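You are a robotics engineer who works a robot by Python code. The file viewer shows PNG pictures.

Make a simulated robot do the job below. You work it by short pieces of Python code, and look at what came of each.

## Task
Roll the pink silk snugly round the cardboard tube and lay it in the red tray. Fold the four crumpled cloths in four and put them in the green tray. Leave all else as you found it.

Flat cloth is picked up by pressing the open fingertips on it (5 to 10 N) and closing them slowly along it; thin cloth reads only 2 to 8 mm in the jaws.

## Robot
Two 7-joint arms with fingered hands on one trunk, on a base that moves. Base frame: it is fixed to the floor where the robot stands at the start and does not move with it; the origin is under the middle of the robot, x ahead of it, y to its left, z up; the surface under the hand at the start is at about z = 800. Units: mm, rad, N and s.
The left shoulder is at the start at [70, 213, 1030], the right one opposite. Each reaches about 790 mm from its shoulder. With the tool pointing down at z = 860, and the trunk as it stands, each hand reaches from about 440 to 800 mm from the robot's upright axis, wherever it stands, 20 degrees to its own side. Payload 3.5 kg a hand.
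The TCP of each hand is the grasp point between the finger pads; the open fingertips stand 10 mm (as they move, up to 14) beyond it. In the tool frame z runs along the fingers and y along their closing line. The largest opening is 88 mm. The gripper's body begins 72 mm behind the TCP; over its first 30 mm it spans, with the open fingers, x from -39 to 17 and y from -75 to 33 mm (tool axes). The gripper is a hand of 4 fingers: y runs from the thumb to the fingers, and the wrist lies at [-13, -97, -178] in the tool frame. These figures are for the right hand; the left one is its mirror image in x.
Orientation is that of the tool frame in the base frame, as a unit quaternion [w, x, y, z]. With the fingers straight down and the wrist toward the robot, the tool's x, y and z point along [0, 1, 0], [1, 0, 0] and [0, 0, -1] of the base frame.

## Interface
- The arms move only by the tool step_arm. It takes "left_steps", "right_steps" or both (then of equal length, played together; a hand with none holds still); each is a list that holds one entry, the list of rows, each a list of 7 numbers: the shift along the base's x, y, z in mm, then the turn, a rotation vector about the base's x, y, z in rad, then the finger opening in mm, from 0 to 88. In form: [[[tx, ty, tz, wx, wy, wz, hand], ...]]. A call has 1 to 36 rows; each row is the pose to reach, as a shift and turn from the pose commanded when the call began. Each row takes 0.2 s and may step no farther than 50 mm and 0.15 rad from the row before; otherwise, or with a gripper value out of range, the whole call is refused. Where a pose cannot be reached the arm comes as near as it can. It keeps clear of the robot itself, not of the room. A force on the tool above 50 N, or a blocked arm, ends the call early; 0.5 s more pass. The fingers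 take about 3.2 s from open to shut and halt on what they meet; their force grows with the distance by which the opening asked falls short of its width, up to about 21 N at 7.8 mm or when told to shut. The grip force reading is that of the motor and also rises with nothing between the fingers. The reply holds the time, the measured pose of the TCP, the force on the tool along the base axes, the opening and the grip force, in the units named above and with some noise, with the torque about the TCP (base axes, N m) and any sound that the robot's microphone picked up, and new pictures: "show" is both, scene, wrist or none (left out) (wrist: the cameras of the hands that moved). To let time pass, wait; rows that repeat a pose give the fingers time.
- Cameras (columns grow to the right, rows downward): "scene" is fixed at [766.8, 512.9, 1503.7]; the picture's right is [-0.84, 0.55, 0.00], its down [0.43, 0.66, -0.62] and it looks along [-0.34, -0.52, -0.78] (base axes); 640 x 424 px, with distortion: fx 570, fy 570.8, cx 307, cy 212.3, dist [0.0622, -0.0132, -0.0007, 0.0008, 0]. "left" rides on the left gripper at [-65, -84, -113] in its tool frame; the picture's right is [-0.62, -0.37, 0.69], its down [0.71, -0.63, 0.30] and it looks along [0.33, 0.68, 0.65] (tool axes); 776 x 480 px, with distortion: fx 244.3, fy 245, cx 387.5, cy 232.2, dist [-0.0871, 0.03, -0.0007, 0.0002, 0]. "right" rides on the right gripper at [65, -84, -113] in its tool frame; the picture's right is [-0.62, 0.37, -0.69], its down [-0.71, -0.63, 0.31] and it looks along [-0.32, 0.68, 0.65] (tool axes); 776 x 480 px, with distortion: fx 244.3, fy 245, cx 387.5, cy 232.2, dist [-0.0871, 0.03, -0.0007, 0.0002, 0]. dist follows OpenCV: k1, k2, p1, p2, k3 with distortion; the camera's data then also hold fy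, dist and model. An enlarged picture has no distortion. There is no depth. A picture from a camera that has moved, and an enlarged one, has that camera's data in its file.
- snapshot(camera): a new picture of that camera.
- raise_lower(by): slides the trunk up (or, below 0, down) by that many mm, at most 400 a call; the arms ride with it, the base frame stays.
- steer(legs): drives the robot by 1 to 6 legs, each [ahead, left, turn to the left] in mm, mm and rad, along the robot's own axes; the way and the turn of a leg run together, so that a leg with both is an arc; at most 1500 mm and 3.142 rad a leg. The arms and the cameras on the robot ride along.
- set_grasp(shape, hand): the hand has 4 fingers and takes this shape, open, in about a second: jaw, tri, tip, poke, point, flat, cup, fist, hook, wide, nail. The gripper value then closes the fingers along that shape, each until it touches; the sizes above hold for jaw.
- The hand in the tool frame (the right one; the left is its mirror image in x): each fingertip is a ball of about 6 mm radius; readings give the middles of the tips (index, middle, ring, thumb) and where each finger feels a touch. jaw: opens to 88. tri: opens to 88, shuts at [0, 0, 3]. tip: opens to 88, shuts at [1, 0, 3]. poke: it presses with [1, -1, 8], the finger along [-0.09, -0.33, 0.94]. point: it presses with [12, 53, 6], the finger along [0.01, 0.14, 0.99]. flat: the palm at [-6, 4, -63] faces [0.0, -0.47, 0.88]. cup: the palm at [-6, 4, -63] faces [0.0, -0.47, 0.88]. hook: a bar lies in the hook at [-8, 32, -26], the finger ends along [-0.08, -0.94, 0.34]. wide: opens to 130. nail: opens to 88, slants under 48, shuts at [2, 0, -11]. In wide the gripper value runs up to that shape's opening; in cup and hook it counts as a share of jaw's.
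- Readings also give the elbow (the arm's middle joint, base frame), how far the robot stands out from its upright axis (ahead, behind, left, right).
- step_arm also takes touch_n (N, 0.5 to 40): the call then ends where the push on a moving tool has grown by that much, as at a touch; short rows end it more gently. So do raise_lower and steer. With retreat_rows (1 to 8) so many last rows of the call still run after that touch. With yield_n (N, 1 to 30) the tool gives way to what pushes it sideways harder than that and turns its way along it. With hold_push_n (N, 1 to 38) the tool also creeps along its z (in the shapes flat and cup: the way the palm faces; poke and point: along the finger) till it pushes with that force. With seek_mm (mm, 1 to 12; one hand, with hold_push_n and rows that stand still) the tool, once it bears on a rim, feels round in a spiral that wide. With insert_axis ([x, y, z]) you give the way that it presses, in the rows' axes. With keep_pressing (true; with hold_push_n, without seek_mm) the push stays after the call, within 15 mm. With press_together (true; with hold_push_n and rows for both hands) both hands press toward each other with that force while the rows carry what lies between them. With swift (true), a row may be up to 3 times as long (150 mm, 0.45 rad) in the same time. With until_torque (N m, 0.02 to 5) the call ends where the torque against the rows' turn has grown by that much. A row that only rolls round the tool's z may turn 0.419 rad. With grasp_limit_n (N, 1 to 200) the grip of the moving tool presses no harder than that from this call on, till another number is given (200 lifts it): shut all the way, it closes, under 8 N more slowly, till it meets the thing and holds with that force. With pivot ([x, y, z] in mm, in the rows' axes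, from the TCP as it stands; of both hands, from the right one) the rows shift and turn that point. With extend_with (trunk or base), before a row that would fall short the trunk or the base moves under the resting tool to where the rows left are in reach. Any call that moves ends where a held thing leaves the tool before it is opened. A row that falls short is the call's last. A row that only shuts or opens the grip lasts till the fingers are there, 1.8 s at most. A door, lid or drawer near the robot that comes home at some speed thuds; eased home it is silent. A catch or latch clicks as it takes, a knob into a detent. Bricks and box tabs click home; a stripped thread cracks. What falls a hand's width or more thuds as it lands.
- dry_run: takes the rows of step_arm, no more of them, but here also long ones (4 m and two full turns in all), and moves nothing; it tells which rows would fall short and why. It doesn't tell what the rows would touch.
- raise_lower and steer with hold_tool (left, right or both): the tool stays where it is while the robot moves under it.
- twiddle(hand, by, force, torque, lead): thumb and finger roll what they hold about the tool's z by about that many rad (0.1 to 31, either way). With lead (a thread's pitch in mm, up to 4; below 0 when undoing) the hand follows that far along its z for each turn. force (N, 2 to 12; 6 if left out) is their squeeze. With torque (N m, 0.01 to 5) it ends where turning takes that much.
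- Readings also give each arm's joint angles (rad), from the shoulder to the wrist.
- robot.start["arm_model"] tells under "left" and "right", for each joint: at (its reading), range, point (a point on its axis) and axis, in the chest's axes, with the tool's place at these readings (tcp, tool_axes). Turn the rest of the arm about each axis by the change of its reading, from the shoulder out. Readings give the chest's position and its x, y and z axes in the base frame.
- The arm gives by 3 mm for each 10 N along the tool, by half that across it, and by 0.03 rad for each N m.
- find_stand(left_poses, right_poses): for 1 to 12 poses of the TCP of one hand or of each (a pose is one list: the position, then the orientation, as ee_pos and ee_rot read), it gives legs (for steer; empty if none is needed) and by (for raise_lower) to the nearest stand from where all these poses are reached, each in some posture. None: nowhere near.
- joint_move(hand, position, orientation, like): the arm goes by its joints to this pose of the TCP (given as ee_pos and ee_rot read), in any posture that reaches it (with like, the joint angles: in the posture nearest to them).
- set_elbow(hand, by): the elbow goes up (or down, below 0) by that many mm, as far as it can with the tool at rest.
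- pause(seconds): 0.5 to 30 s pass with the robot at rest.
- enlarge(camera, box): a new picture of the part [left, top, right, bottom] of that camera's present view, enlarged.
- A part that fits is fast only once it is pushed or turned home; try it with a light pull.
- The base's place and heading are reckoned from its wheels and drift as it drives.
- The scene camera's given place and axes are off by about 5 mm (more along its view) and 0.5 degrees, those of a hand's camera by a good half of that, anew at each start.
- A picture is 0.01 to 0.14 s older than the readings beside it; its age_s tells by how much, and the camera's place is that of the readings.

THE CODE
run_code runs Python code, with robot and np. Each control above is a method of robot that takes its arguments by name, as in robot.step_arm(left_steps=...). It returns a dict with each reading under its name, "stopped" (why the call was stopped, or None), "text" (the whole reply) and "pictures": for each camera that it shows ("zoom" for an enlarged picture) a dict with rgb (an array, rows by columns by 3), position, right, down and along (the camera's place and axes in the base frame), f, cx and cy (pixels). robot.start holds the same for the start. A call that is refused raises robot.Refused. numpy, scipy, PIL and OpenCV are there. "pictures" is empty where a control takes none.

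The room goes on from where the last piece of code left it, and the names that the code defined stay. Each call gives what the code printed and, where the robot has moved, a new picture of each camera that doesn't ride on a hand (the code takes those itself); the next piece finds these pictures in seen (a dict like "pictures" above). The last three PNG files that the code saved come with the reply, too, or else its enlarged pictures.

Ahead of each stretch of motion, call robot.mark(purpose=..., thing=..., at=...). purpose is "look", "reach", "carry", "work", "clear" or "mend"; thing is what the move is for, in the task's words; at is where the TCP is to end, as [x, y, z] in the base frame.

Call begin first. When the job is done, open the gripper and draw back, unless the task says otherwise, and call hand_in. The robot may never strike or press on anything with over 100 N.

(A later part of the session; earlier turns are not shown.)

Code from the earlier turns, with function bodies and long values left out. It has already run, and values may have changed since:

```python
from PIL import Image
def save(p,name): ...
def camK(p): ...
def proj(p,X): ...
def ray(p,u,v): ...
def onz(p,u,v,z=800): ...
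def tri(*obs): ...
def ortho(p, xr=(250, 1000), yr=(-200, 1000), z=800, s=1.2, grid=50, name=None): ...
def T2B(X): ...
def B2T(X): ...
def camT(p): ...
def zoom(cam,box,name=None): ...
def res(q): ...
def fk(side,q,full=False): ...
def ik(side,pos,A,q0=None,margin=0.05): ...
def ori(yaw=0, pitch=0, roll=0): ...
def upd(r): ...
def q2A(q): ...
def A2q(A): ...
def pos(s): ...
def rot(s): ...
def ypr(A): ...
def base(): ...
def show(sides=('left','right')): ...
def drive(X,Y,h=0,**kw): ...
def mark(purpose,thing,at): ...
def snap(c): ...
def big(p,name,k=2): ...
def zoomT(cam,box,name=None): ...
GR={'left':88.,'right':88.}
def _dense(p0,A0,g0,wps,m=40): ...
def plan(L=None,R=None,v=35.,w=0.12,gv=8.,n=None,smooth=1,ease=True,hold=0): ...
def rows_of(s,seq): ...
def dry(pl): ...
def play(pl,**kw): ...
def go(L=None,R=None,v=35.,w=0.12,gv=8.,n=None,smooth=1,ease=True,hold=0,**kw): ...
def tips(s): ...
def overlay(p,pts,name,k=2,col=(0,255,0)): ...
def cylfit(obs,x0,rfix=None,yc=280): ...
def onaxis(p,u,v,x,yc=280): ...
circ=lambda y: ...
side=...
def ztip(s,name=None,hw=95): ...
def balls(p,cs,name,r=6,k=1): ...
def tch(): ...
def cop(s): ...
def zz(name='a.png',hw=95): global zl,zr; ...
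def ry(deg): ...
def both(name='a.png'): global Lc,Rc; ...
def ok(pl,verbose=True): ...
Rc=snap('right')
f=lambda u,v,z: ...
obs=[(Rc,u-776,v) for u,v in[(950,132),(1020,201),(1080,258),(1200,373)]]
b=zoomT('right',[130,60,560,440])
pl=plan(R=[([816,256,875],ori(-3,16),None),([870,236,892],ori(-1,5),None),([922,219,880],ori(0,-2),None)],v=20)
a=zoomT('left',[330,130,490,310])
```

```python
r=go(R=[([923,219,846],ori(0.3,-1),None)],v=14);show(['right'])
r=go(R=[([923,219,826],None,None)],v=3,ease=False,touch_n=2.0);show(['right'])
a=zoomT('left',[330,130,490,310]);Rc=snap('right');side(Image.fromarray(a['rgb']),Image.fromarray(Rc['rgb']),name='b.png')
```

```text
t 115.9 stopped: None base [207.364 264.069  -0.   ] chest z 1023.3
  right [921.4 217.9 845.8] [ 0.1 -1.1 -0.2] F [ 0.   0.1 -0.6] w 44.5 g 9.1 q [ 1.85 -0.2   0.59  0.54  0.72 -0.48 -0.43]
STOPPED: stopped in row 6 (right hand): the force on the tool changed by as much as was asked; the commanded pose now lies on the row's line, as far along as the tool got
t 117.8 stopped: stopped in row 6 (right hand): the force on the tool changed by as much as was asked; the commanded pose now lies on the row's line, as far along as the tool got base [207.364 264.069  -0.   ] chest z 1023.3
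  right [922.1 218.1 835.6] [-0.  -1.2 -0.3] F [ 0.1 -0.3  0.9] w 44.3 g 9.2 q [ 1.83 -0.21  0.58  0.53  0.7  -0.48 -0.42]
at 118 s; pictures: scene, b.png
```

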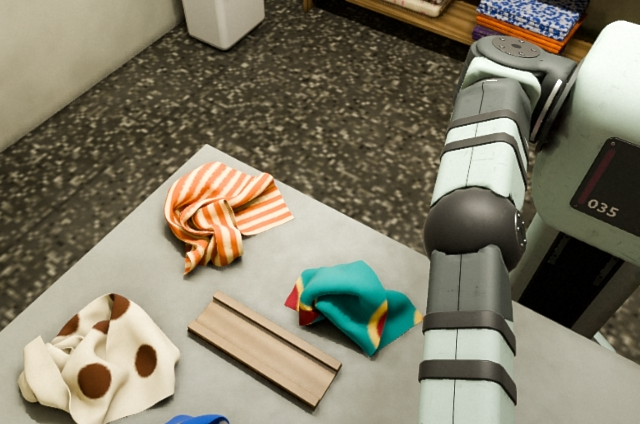

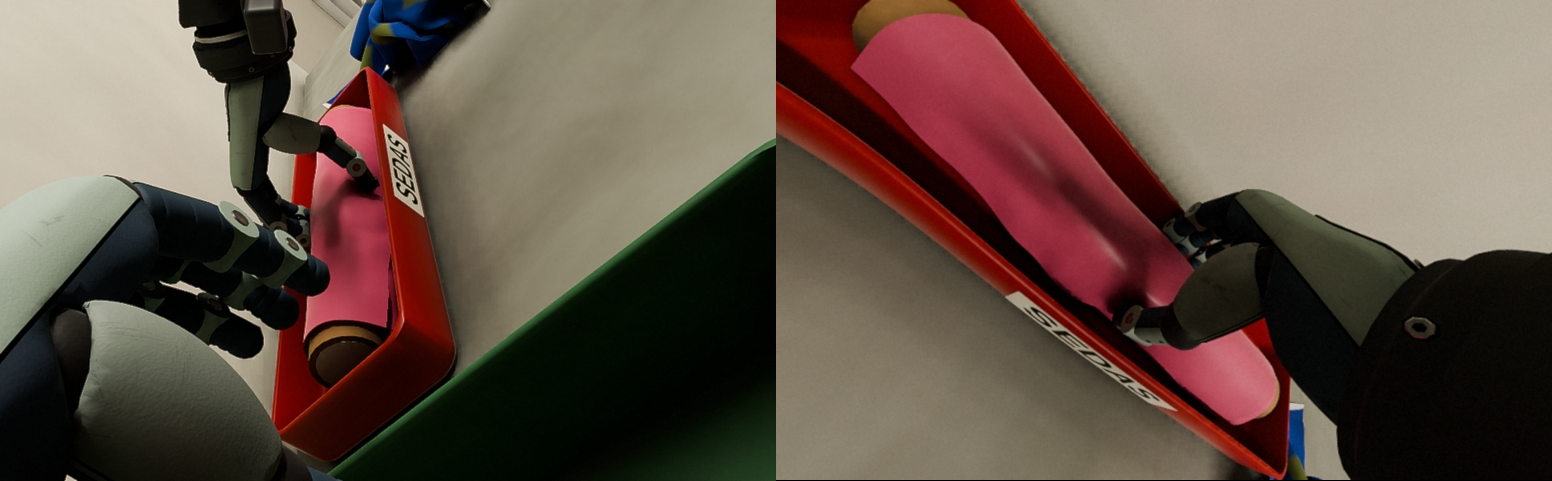

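```python
mark('clear','pink silk on the tube',[900,218,905])
GR['right']=45.
r=go(R=[(None,None,58)],gv=5,ease=False,hold=1,grasp_limit_n=200);show(['right'])
r=go(R=[([921,218,868],None,62),([900,218,900],ori(0,5),62)],v=16);show(['right'])
a=zoomT('left',[345,145,445,290]);Rc=snap('right');big(a,'a.png');big(zoomT('right',[130,30,540,440]),'b.png')
```

```text
t 119.5 stopped: None base [207.364 264.069  -0.   ] chest z 1023.3
  right [922.4 218.2 835. ] [-0.  -1.2 -0.3] F [-0.  -0.1  0.1] w 58.3 g 0.2 q [ 1.83 -0.21  0.58  0.53  0.7  -0.47 -0.42]
t 121.8 stopped: None base [207.364 264.069  -0.   ] chest z 1023.3
  right [900.2 217.7 899.7] [0.  5.1 0. ] F [-0.  -0.1  0.1] w 62.3 g 0.1 q [ 2.09 -0.05  0.76  0.99  0.76 -0.21 -0.35]
at 122 s; pictures: scene, a.png, b.png
```

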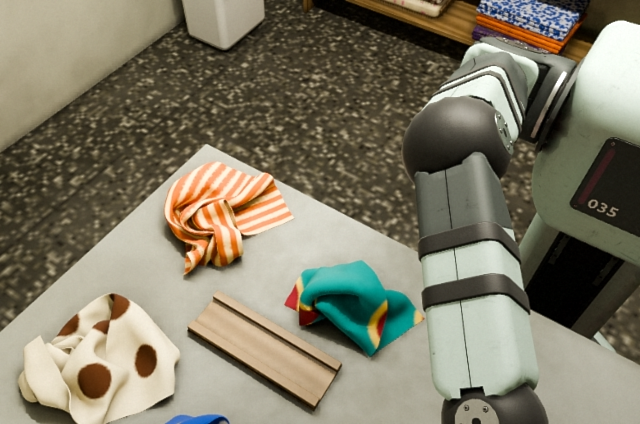

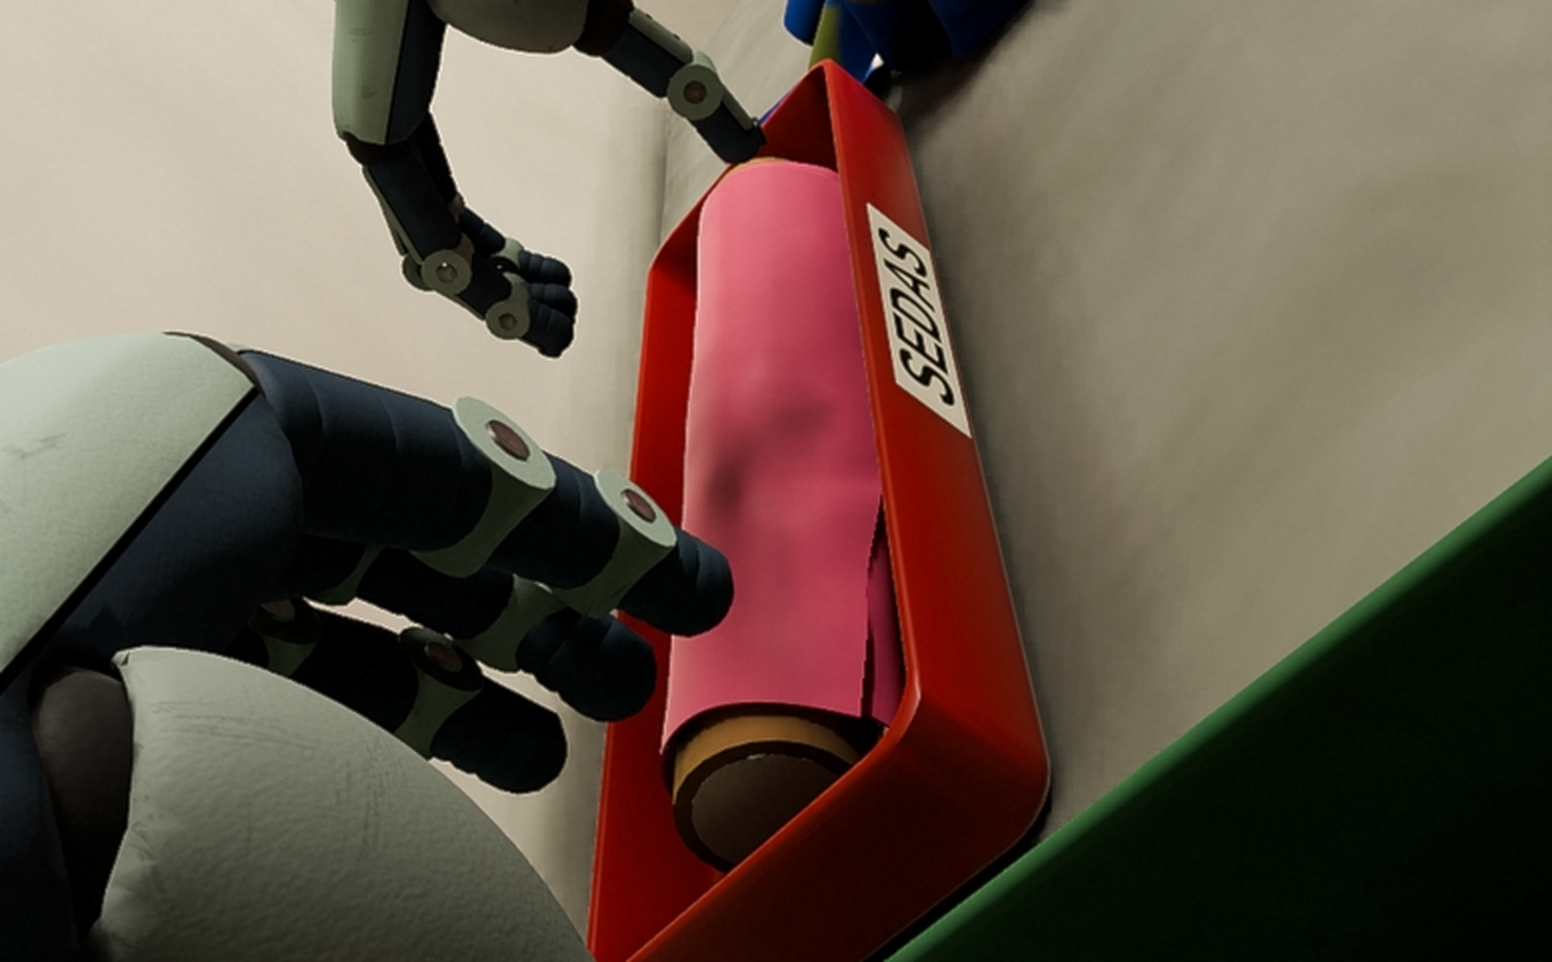

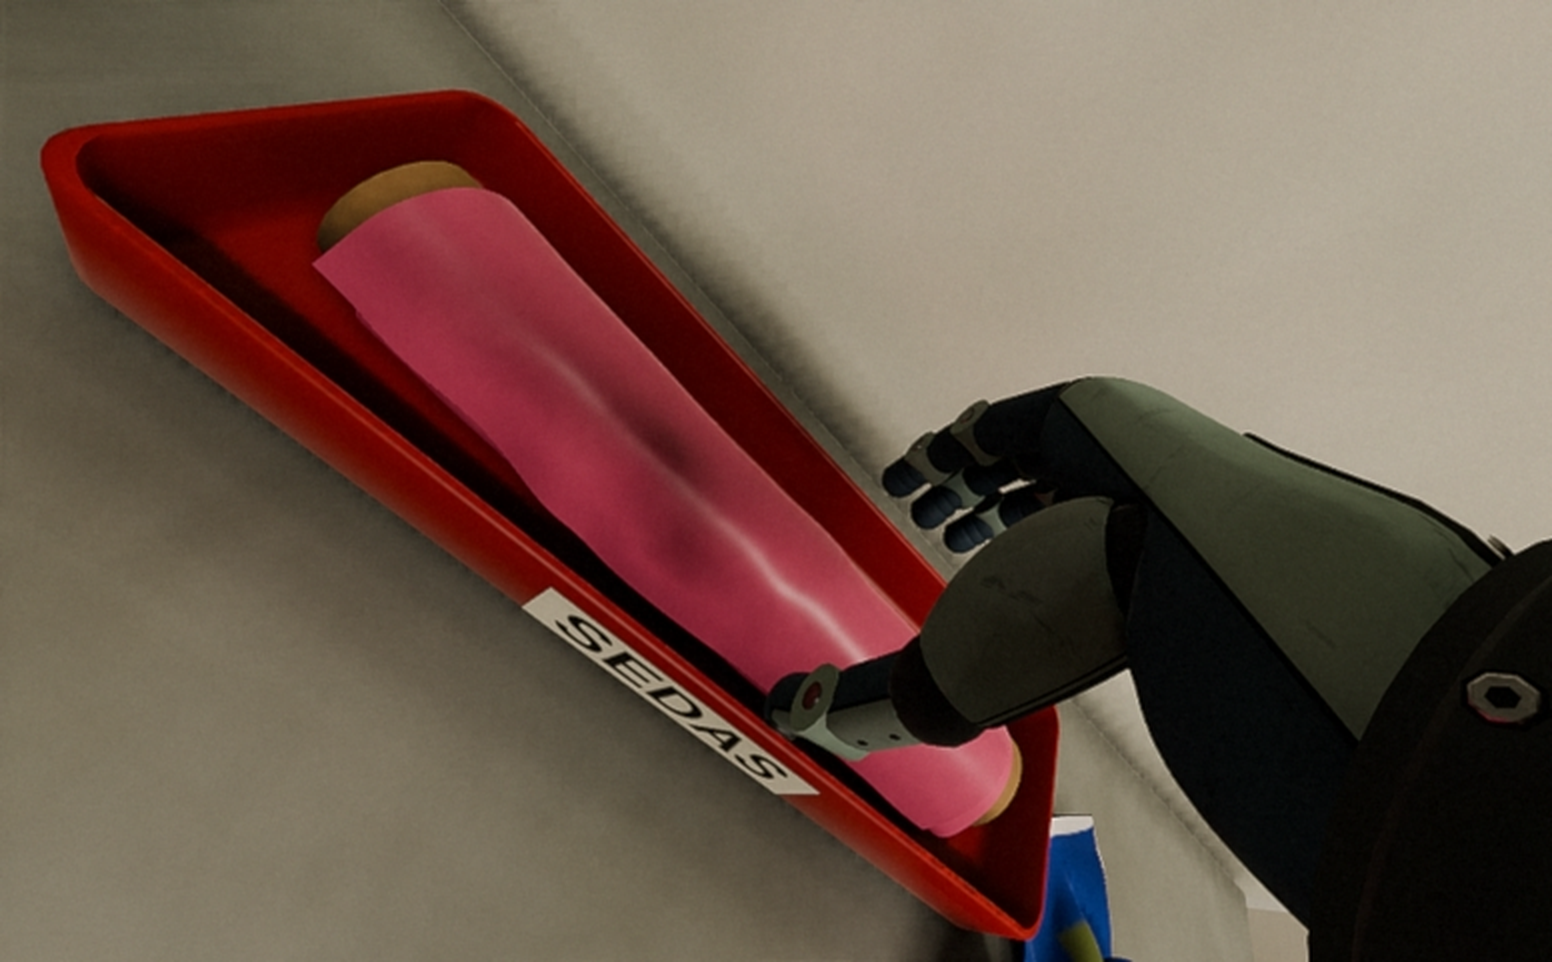

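```python
zb=zoomT('right',[130,30,540,440])
def h(p,pts): return [(p,u/2-.25,v/2-.25) for u,v in pts]
# bare tube: both ends, right camera
def dist(p,u,v,x,yc=220):
    c,w=ray(p,u,v);aa=np.array([x[0],yc,x[1]]);d=np.array([x[2],1,x[3]]);d/=np.linalg.norm(d);n=np.cross(w,d);n/=np.linalg.norm(n);return round(abs((aa-c)@n),1)
x,f=cylfit(h(zb,[(466,170),(480,185),(321,248),(1016,745),(985,823)]),[922,835,0,0],21.7,220);print(x,f)
print('far side',[dist(*o,x) for o in h(zb,[(515,208),(600,302),(700,412),(800,512),(905,618),(1005,732)])])
print('near side',[dist(*o,x) for o in h(zb,[(313,264),(360,322),(450,410),(540,502),(640,595),(765,690),(850,765),(930,832)])])
```

```text
[ 9.35278812e+02  8.17838976e+02 -6.73017220e-02  1.02891952e-01] [ 0. -0. -0.  0. -0.]
far side [np.float64(24.5), np.float64(23.6), np.float64(22.4), np.float64(23.8), np.float64(25.3), np.float64(22.3)]
near side [np.float64(26.1), np.float64(29.8), np.float64(32.6), np.float64(36.8), np.float64(40.0), np.float64(38.8), np.float64(41.2), np.float64(42.7)]
at 122 s; pictures: 247_zoom.png
```

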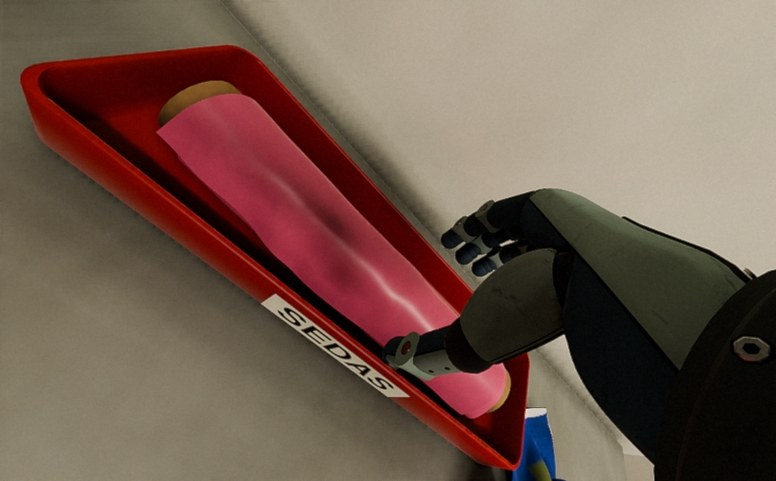

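```python
x=[923,835.5,0,0]
print('tube',[dist(*o,x) for o in h(zb,[(480,185),(321,248)])])
print('far side',[dist(*o,x) for o in h(zb,[(515,208),(600,302),(700,412),(800,512),(905,618),(1005,732)])])
print('near side',[dist(*o,x) for o in h(zb,[(313,264),(360,322),(450,410),(540,502),(640,595),(765,690),(850,765),(930,832)])])
za=zoomT('left',[345,145,445,290],'a.png')
print(onz(za,765/2,810/2,829))
xl=[onz(za,765/2,810/2,829)[0],829,0,0]
print('top/far, left camera',[dist(*o,xl) for o in h(za,[(661,752),(668,680),(684,500),(692,370),(700,210)])],'tube',dist(*h(za,[(671,800)])[0],xl))
```

```text
Traceback (most recent call last):
  File "code58", line 3, in <module>
    print('tube',[dist(*o,x) for o in h(zb,[(480,185),(321,248)])])
                  ~~~~^^^^^^
  File "code57", line 6, in dist
    c,w=ray(p,u,v);aa=np.array([x[0],yc,x[1]]);d=np.array([x[2],1,x[3]]);d/=np.linalg.norm(d);n=np.cross(w,d);n/=np.linalg.norm(n);return round(abs((aa-c)@n),1)
                                                                         ^^^^^^^^^^^^^^^^^^^^
numpy._core._exceptions._UFuncOutputCastingError: Cannot cast ufunc 'divide' output from dtype('float64') to dtype('int64') with casting rule 'same_kind'
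at 122 s; pictures: none, as the robot has not moved
```

```python
np.set_printoptions(legacy='1.25',suppress=True)
x=np.array([923,835.5,0,0])
print('tube',[dist(*o,x) for o in h(zb,[(480,185),(321,248)])])
print('far side',[dist(*o,x) for o in h(zb,[(515,208),(600,302),(700,412),(800,512),(905,618),(1005,732)])])
print('near side',[dist(*o,x) for o in h(zb,[(313,264),(360,322),(450,410),(540,502),(640,595),(765,690),(850,765),(930,832)])])
za=zoomT('left',[345,145,445,290]);save(za,'a.png')
print(onz(za,765/2,810/2,829))
xl=np.array([onz(za,765/2,810/2,829)[0],829,0,0])
print('top/far, left camera',[dist(*o,xl) for o in h(za,[(661,752),(668,680),(684,500),(692,370),(700,210)])],'tube',dist(*h(za,[(671,800)])[0],xl))
```

```text
tube [21.9, 20.9]
far side [24.6, 23.1, 21.3, 21.7, 22.0, 18.1]
near side [25.3, 28.7, 30.9, 34.4, 36.6, 34.4, 35.5, 35.6]
[932.51844374 364.36185636 829.        ]
top/far, left camera [23.3, 22.6, 20.9, 20.4, 20.2] tube 20.6
at 122 s; pictures: a.png
```

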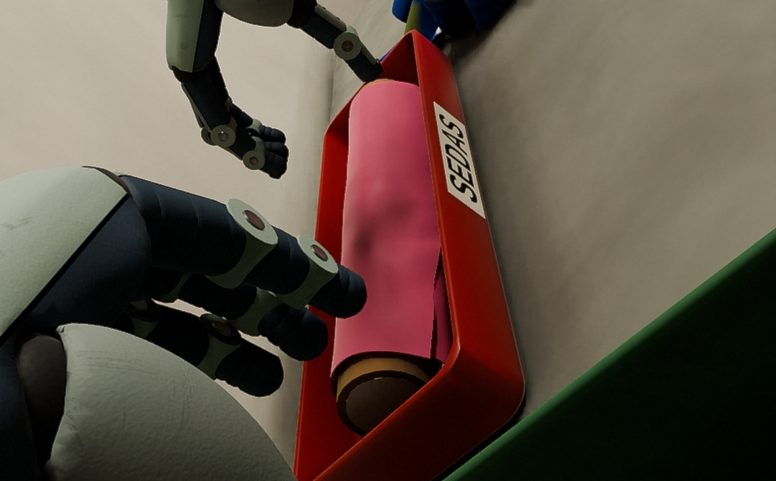

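```python
mark('work','pink silk on the tube',[921,228,864])
r=go(R=[([873,228,878],ori(0,3),62),([873,228,868],ori(0,3),62)],v=14)
r=go(R=[([873,228,856],None,62)],v=2.5,ease=False,touch_n=1.5);show(['right']);tch()
p=pos('right')
r=go(R=[(p+[12,0,1.5],None,62),(p+[24,0,2.2],None,62),(p+[36,0,1.5],None,62),(p+[48,0,-0.5],None,62)],v=6,hold_push_n=2.5);show(['right']);tch()
za=zoomT('left',[335,145,445,290]);Rc=snap('right');side(Image.fromarray(za['rgb']),Image.fromarray(Rc['rgb']),name='a.png')
```

```text
t 124.4 stopped: None base [207.364 264.069  -0.   ] chest z 1023.3
  right [872.4 227.5 856.3] [0.3 3.1 0.1] F [-0.3  0.   0.9] w 62.3 g 0.0 q [ 2.07 -0.02  0.78  1.15  0.76 -0.1  -0.27]
   left tips [[-4.9, 40.7, 3.6], [8.6, 40.7, 4.0], [23.8, 40.8, 0.6], [0.0, -40.5, 1.9]] [] M [-0.083 -0.025  0.012] cop None
   right tips [[4.6, 37.5, 3.6], [-9.5, 37.7, 2.5], [-23.7, 37.5, -0.5], [0.4, -37.3, 3.3]] [] M [-0.043  0.026 -0.029] cop None
t 126.9 stopped: None base [207.364 264.069  -0.   ] chest z 1023.3
  right [922.2 228.  858.6] [0.1 3.2 0.1] F [ 0.4 -0.6  2.5] w 63.5 g 0.1 q [ 1.92 -0.16  0.66  0.7   0.71 -0.32 -0.39]
   left tips [[-4.9, 40.7, 3.6], [8.6, 40.7, 4.0], [23.8, 40.8, 0.6], [0.0, -40.5, 1.9]] [] M [-0.067 -0.059  0.032] cop None
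   right tips [[4.6, 37.5, 3.6], [-8.7, 38.6, 3.8], [-23.7, 37.5, -0.5], [0.4, -37.3, 3.3]] [] M [-0.098  0.002 -0.01 ] cop [ 3.3 37.6]
at 127 s; pictures: scene, a.png
```

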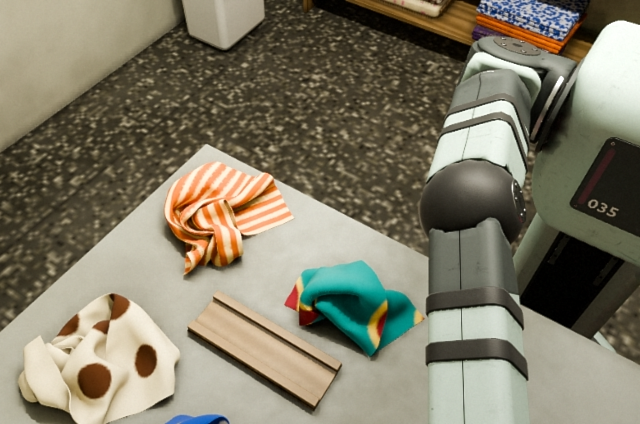

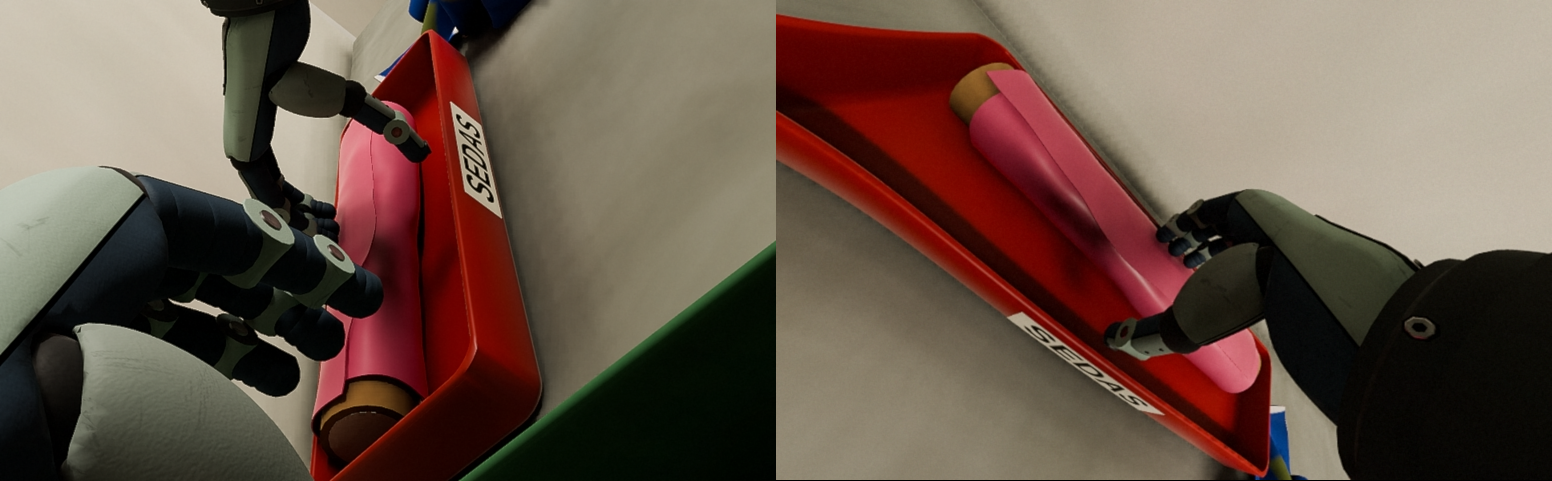

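```python
p=pos('right')
r=go(R=[(p+[-14,0,1.8],None,62)],v=6,hold_push_n=2.5)
mark('clear','pink silk on the tube',[850,200,950])
r=go(R=[([908,228,878],None,62),([860,210,940],ori(0,5),62)],v=22);show(['right'])
za=zoomT('left',[335,145,445,290]);Rc=snap('right');side(Image.fromarray(za['rgb']),Image.fromarray(zoomT('right',[180,60,480,380])['rgb']),name='a.png')
big(Rc,'b.png')
```

```text
t 129.8 stopped: None base [207.364 264.069  -0.   ] chest z 1023.5
  right [859.4 209.  939.3] [0.2 5.1 0. ] F [ 0.2  0.  -0.1] w 62.8 g 0.0 q [ 2.26  0.05  0.8   1.25  0.81 -0.18 -0.28]
at 130 s; pictures: scene, a.png, b.png
```

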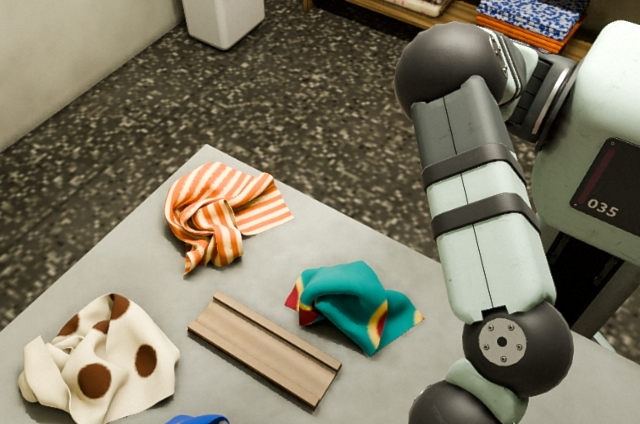

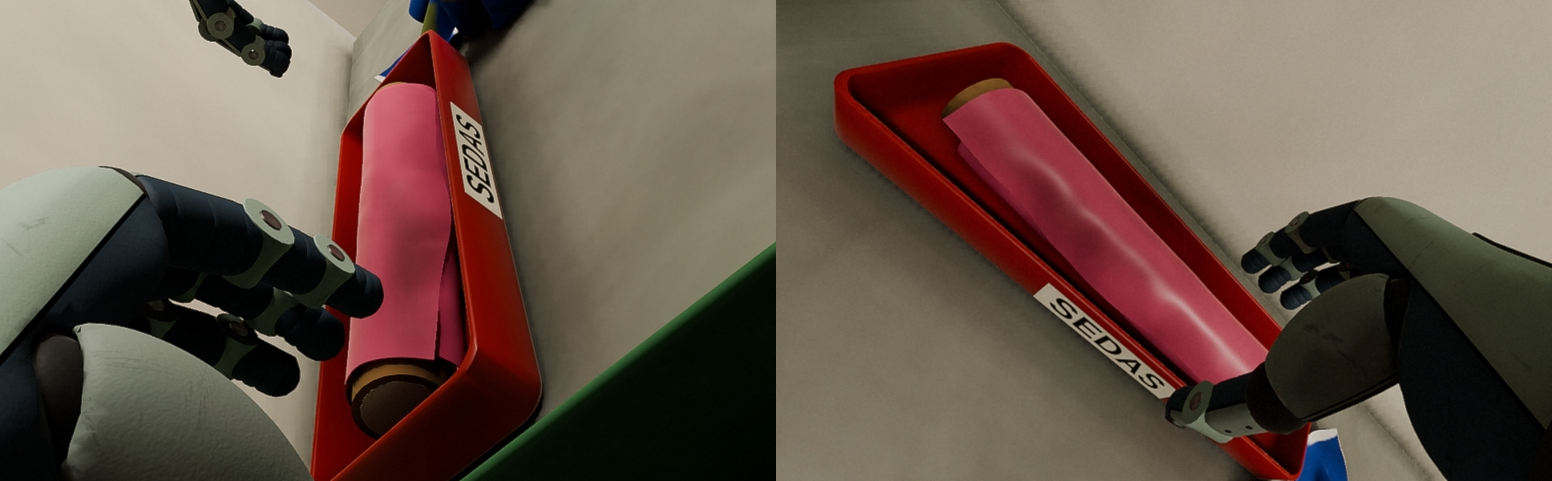

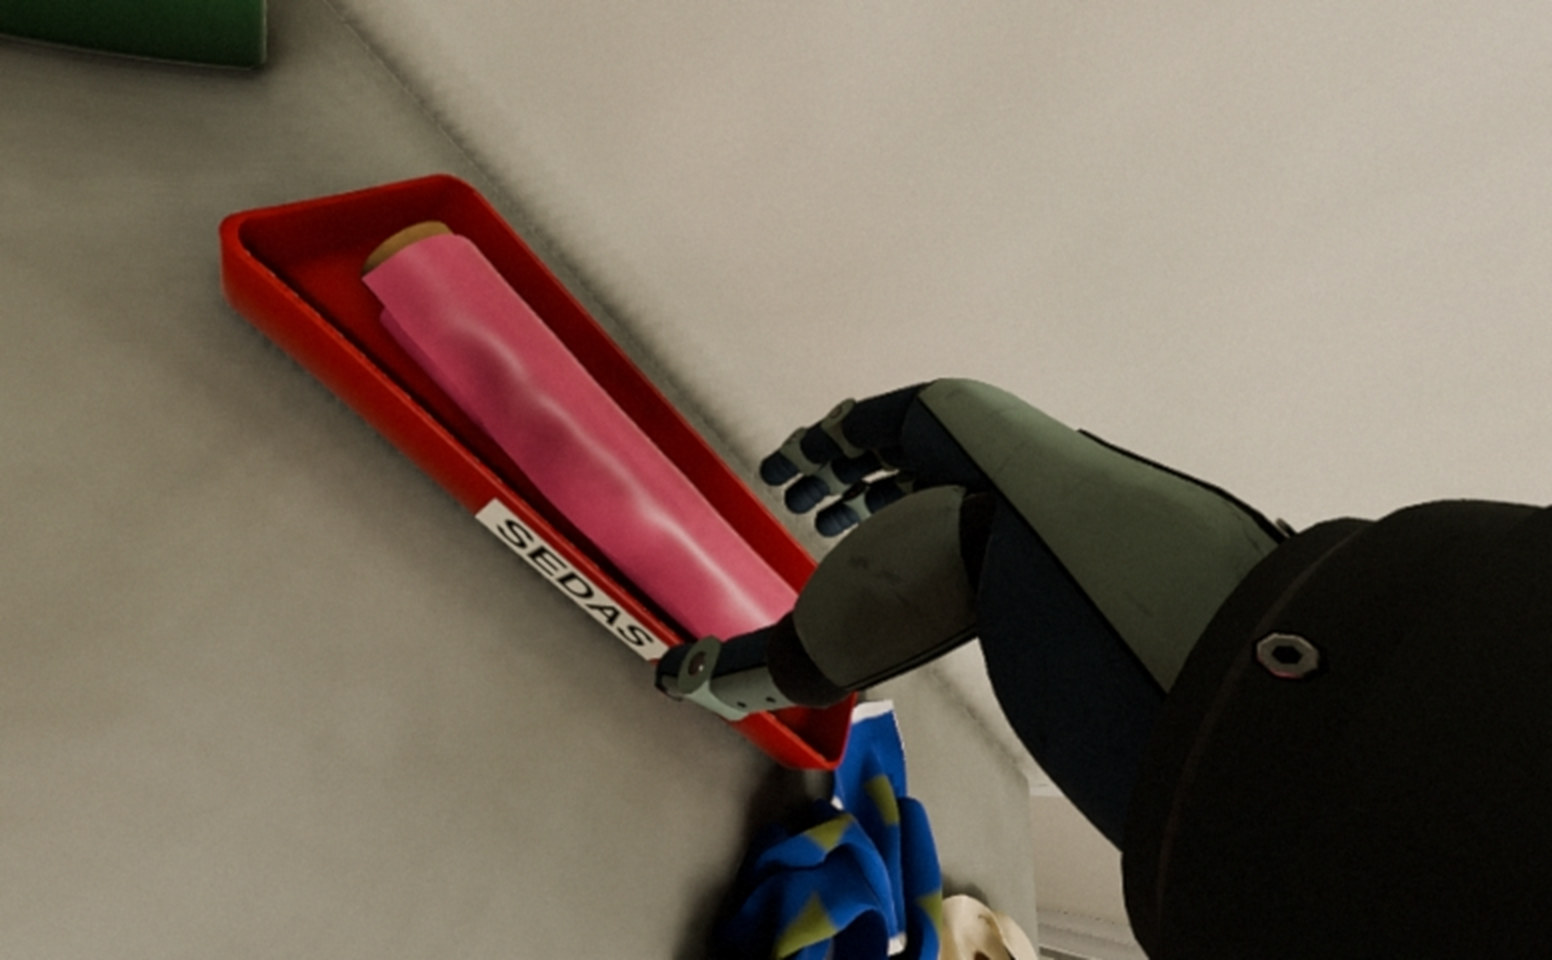

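```python
zb=zoomT('right',[160,95,420,335]);big(zb,'a.png')
za=zoomT('left',[362,215,432,285]);big(za,'b.png')
ortho(zb,xr=(870,990),yr=(50,400),z=836,s=4,grid=10,name='c.png')
```

```text
at 130 s; pictures: a.png, b.png, c.png
```

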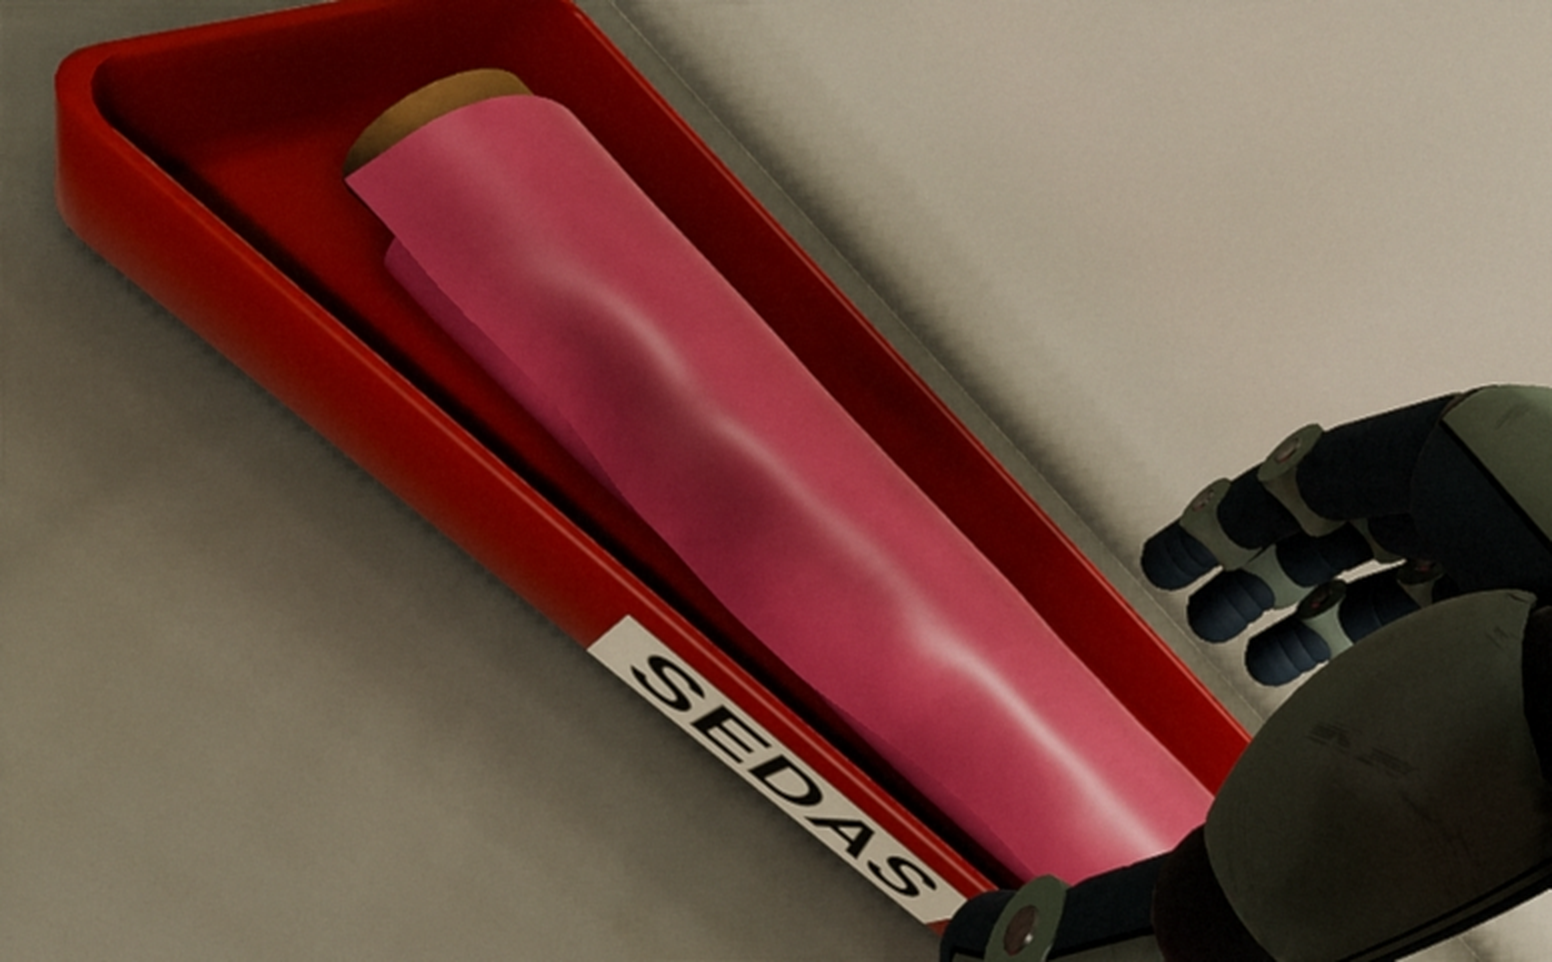

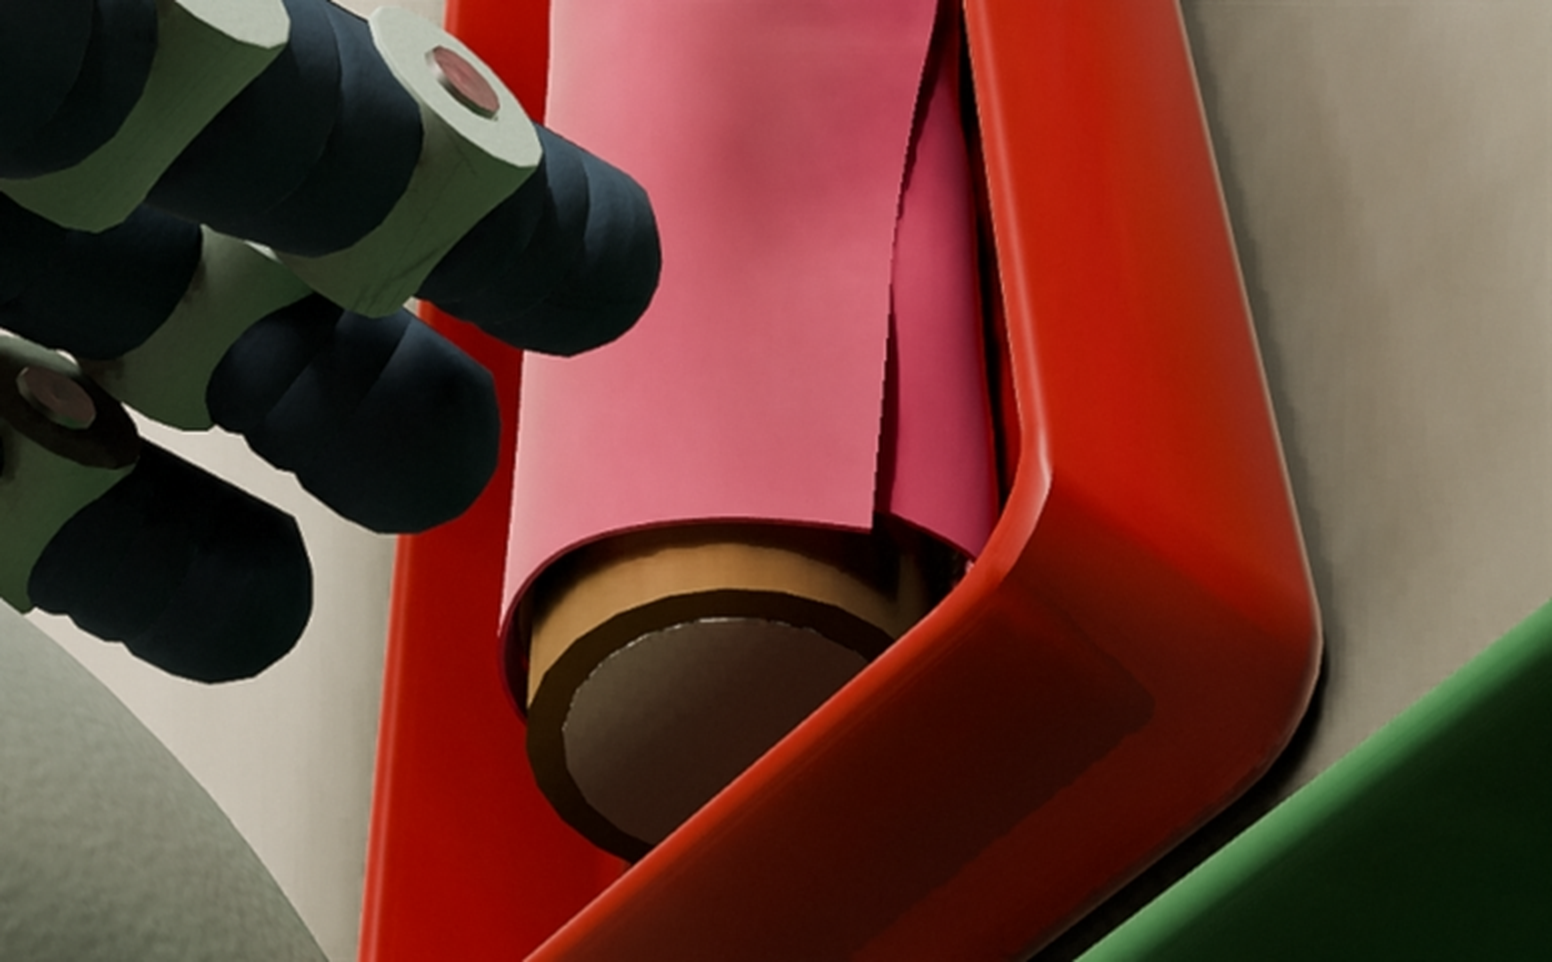

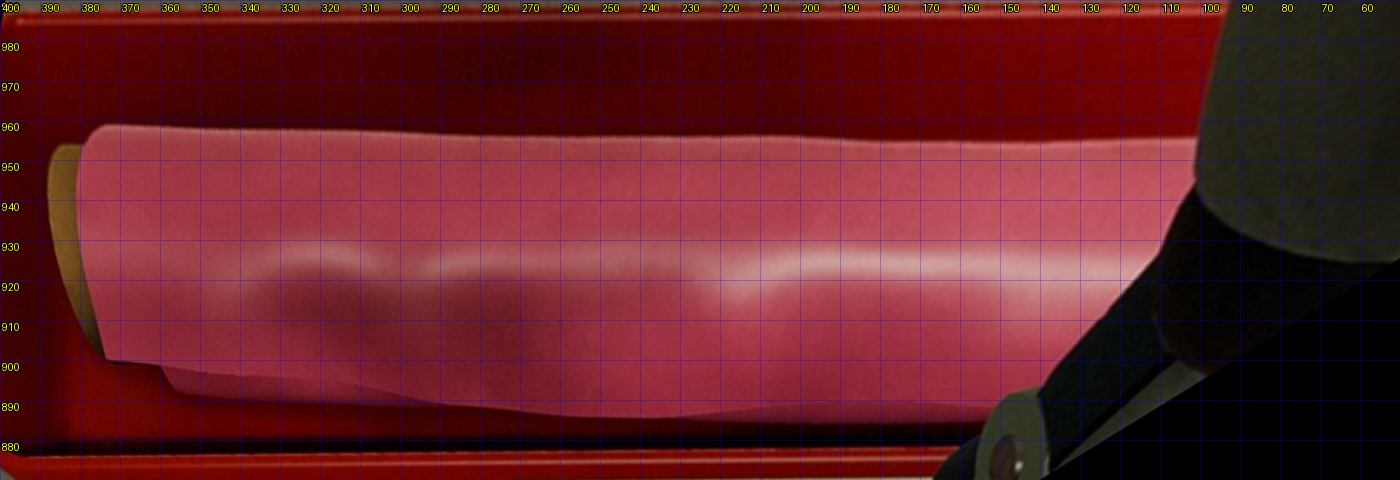

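```python
zt=zoomT('scene',[275,250,435,365]);big(zt,'a.png')
zo=zoomT('scene',[150,150,310,285]);big(zo,'b.png')
zc=zoomT('scene',[0,285,200,424]);big(zc,'c.png')
```

```text
at 130 s; pictures: a.png, b.png, c.png
```

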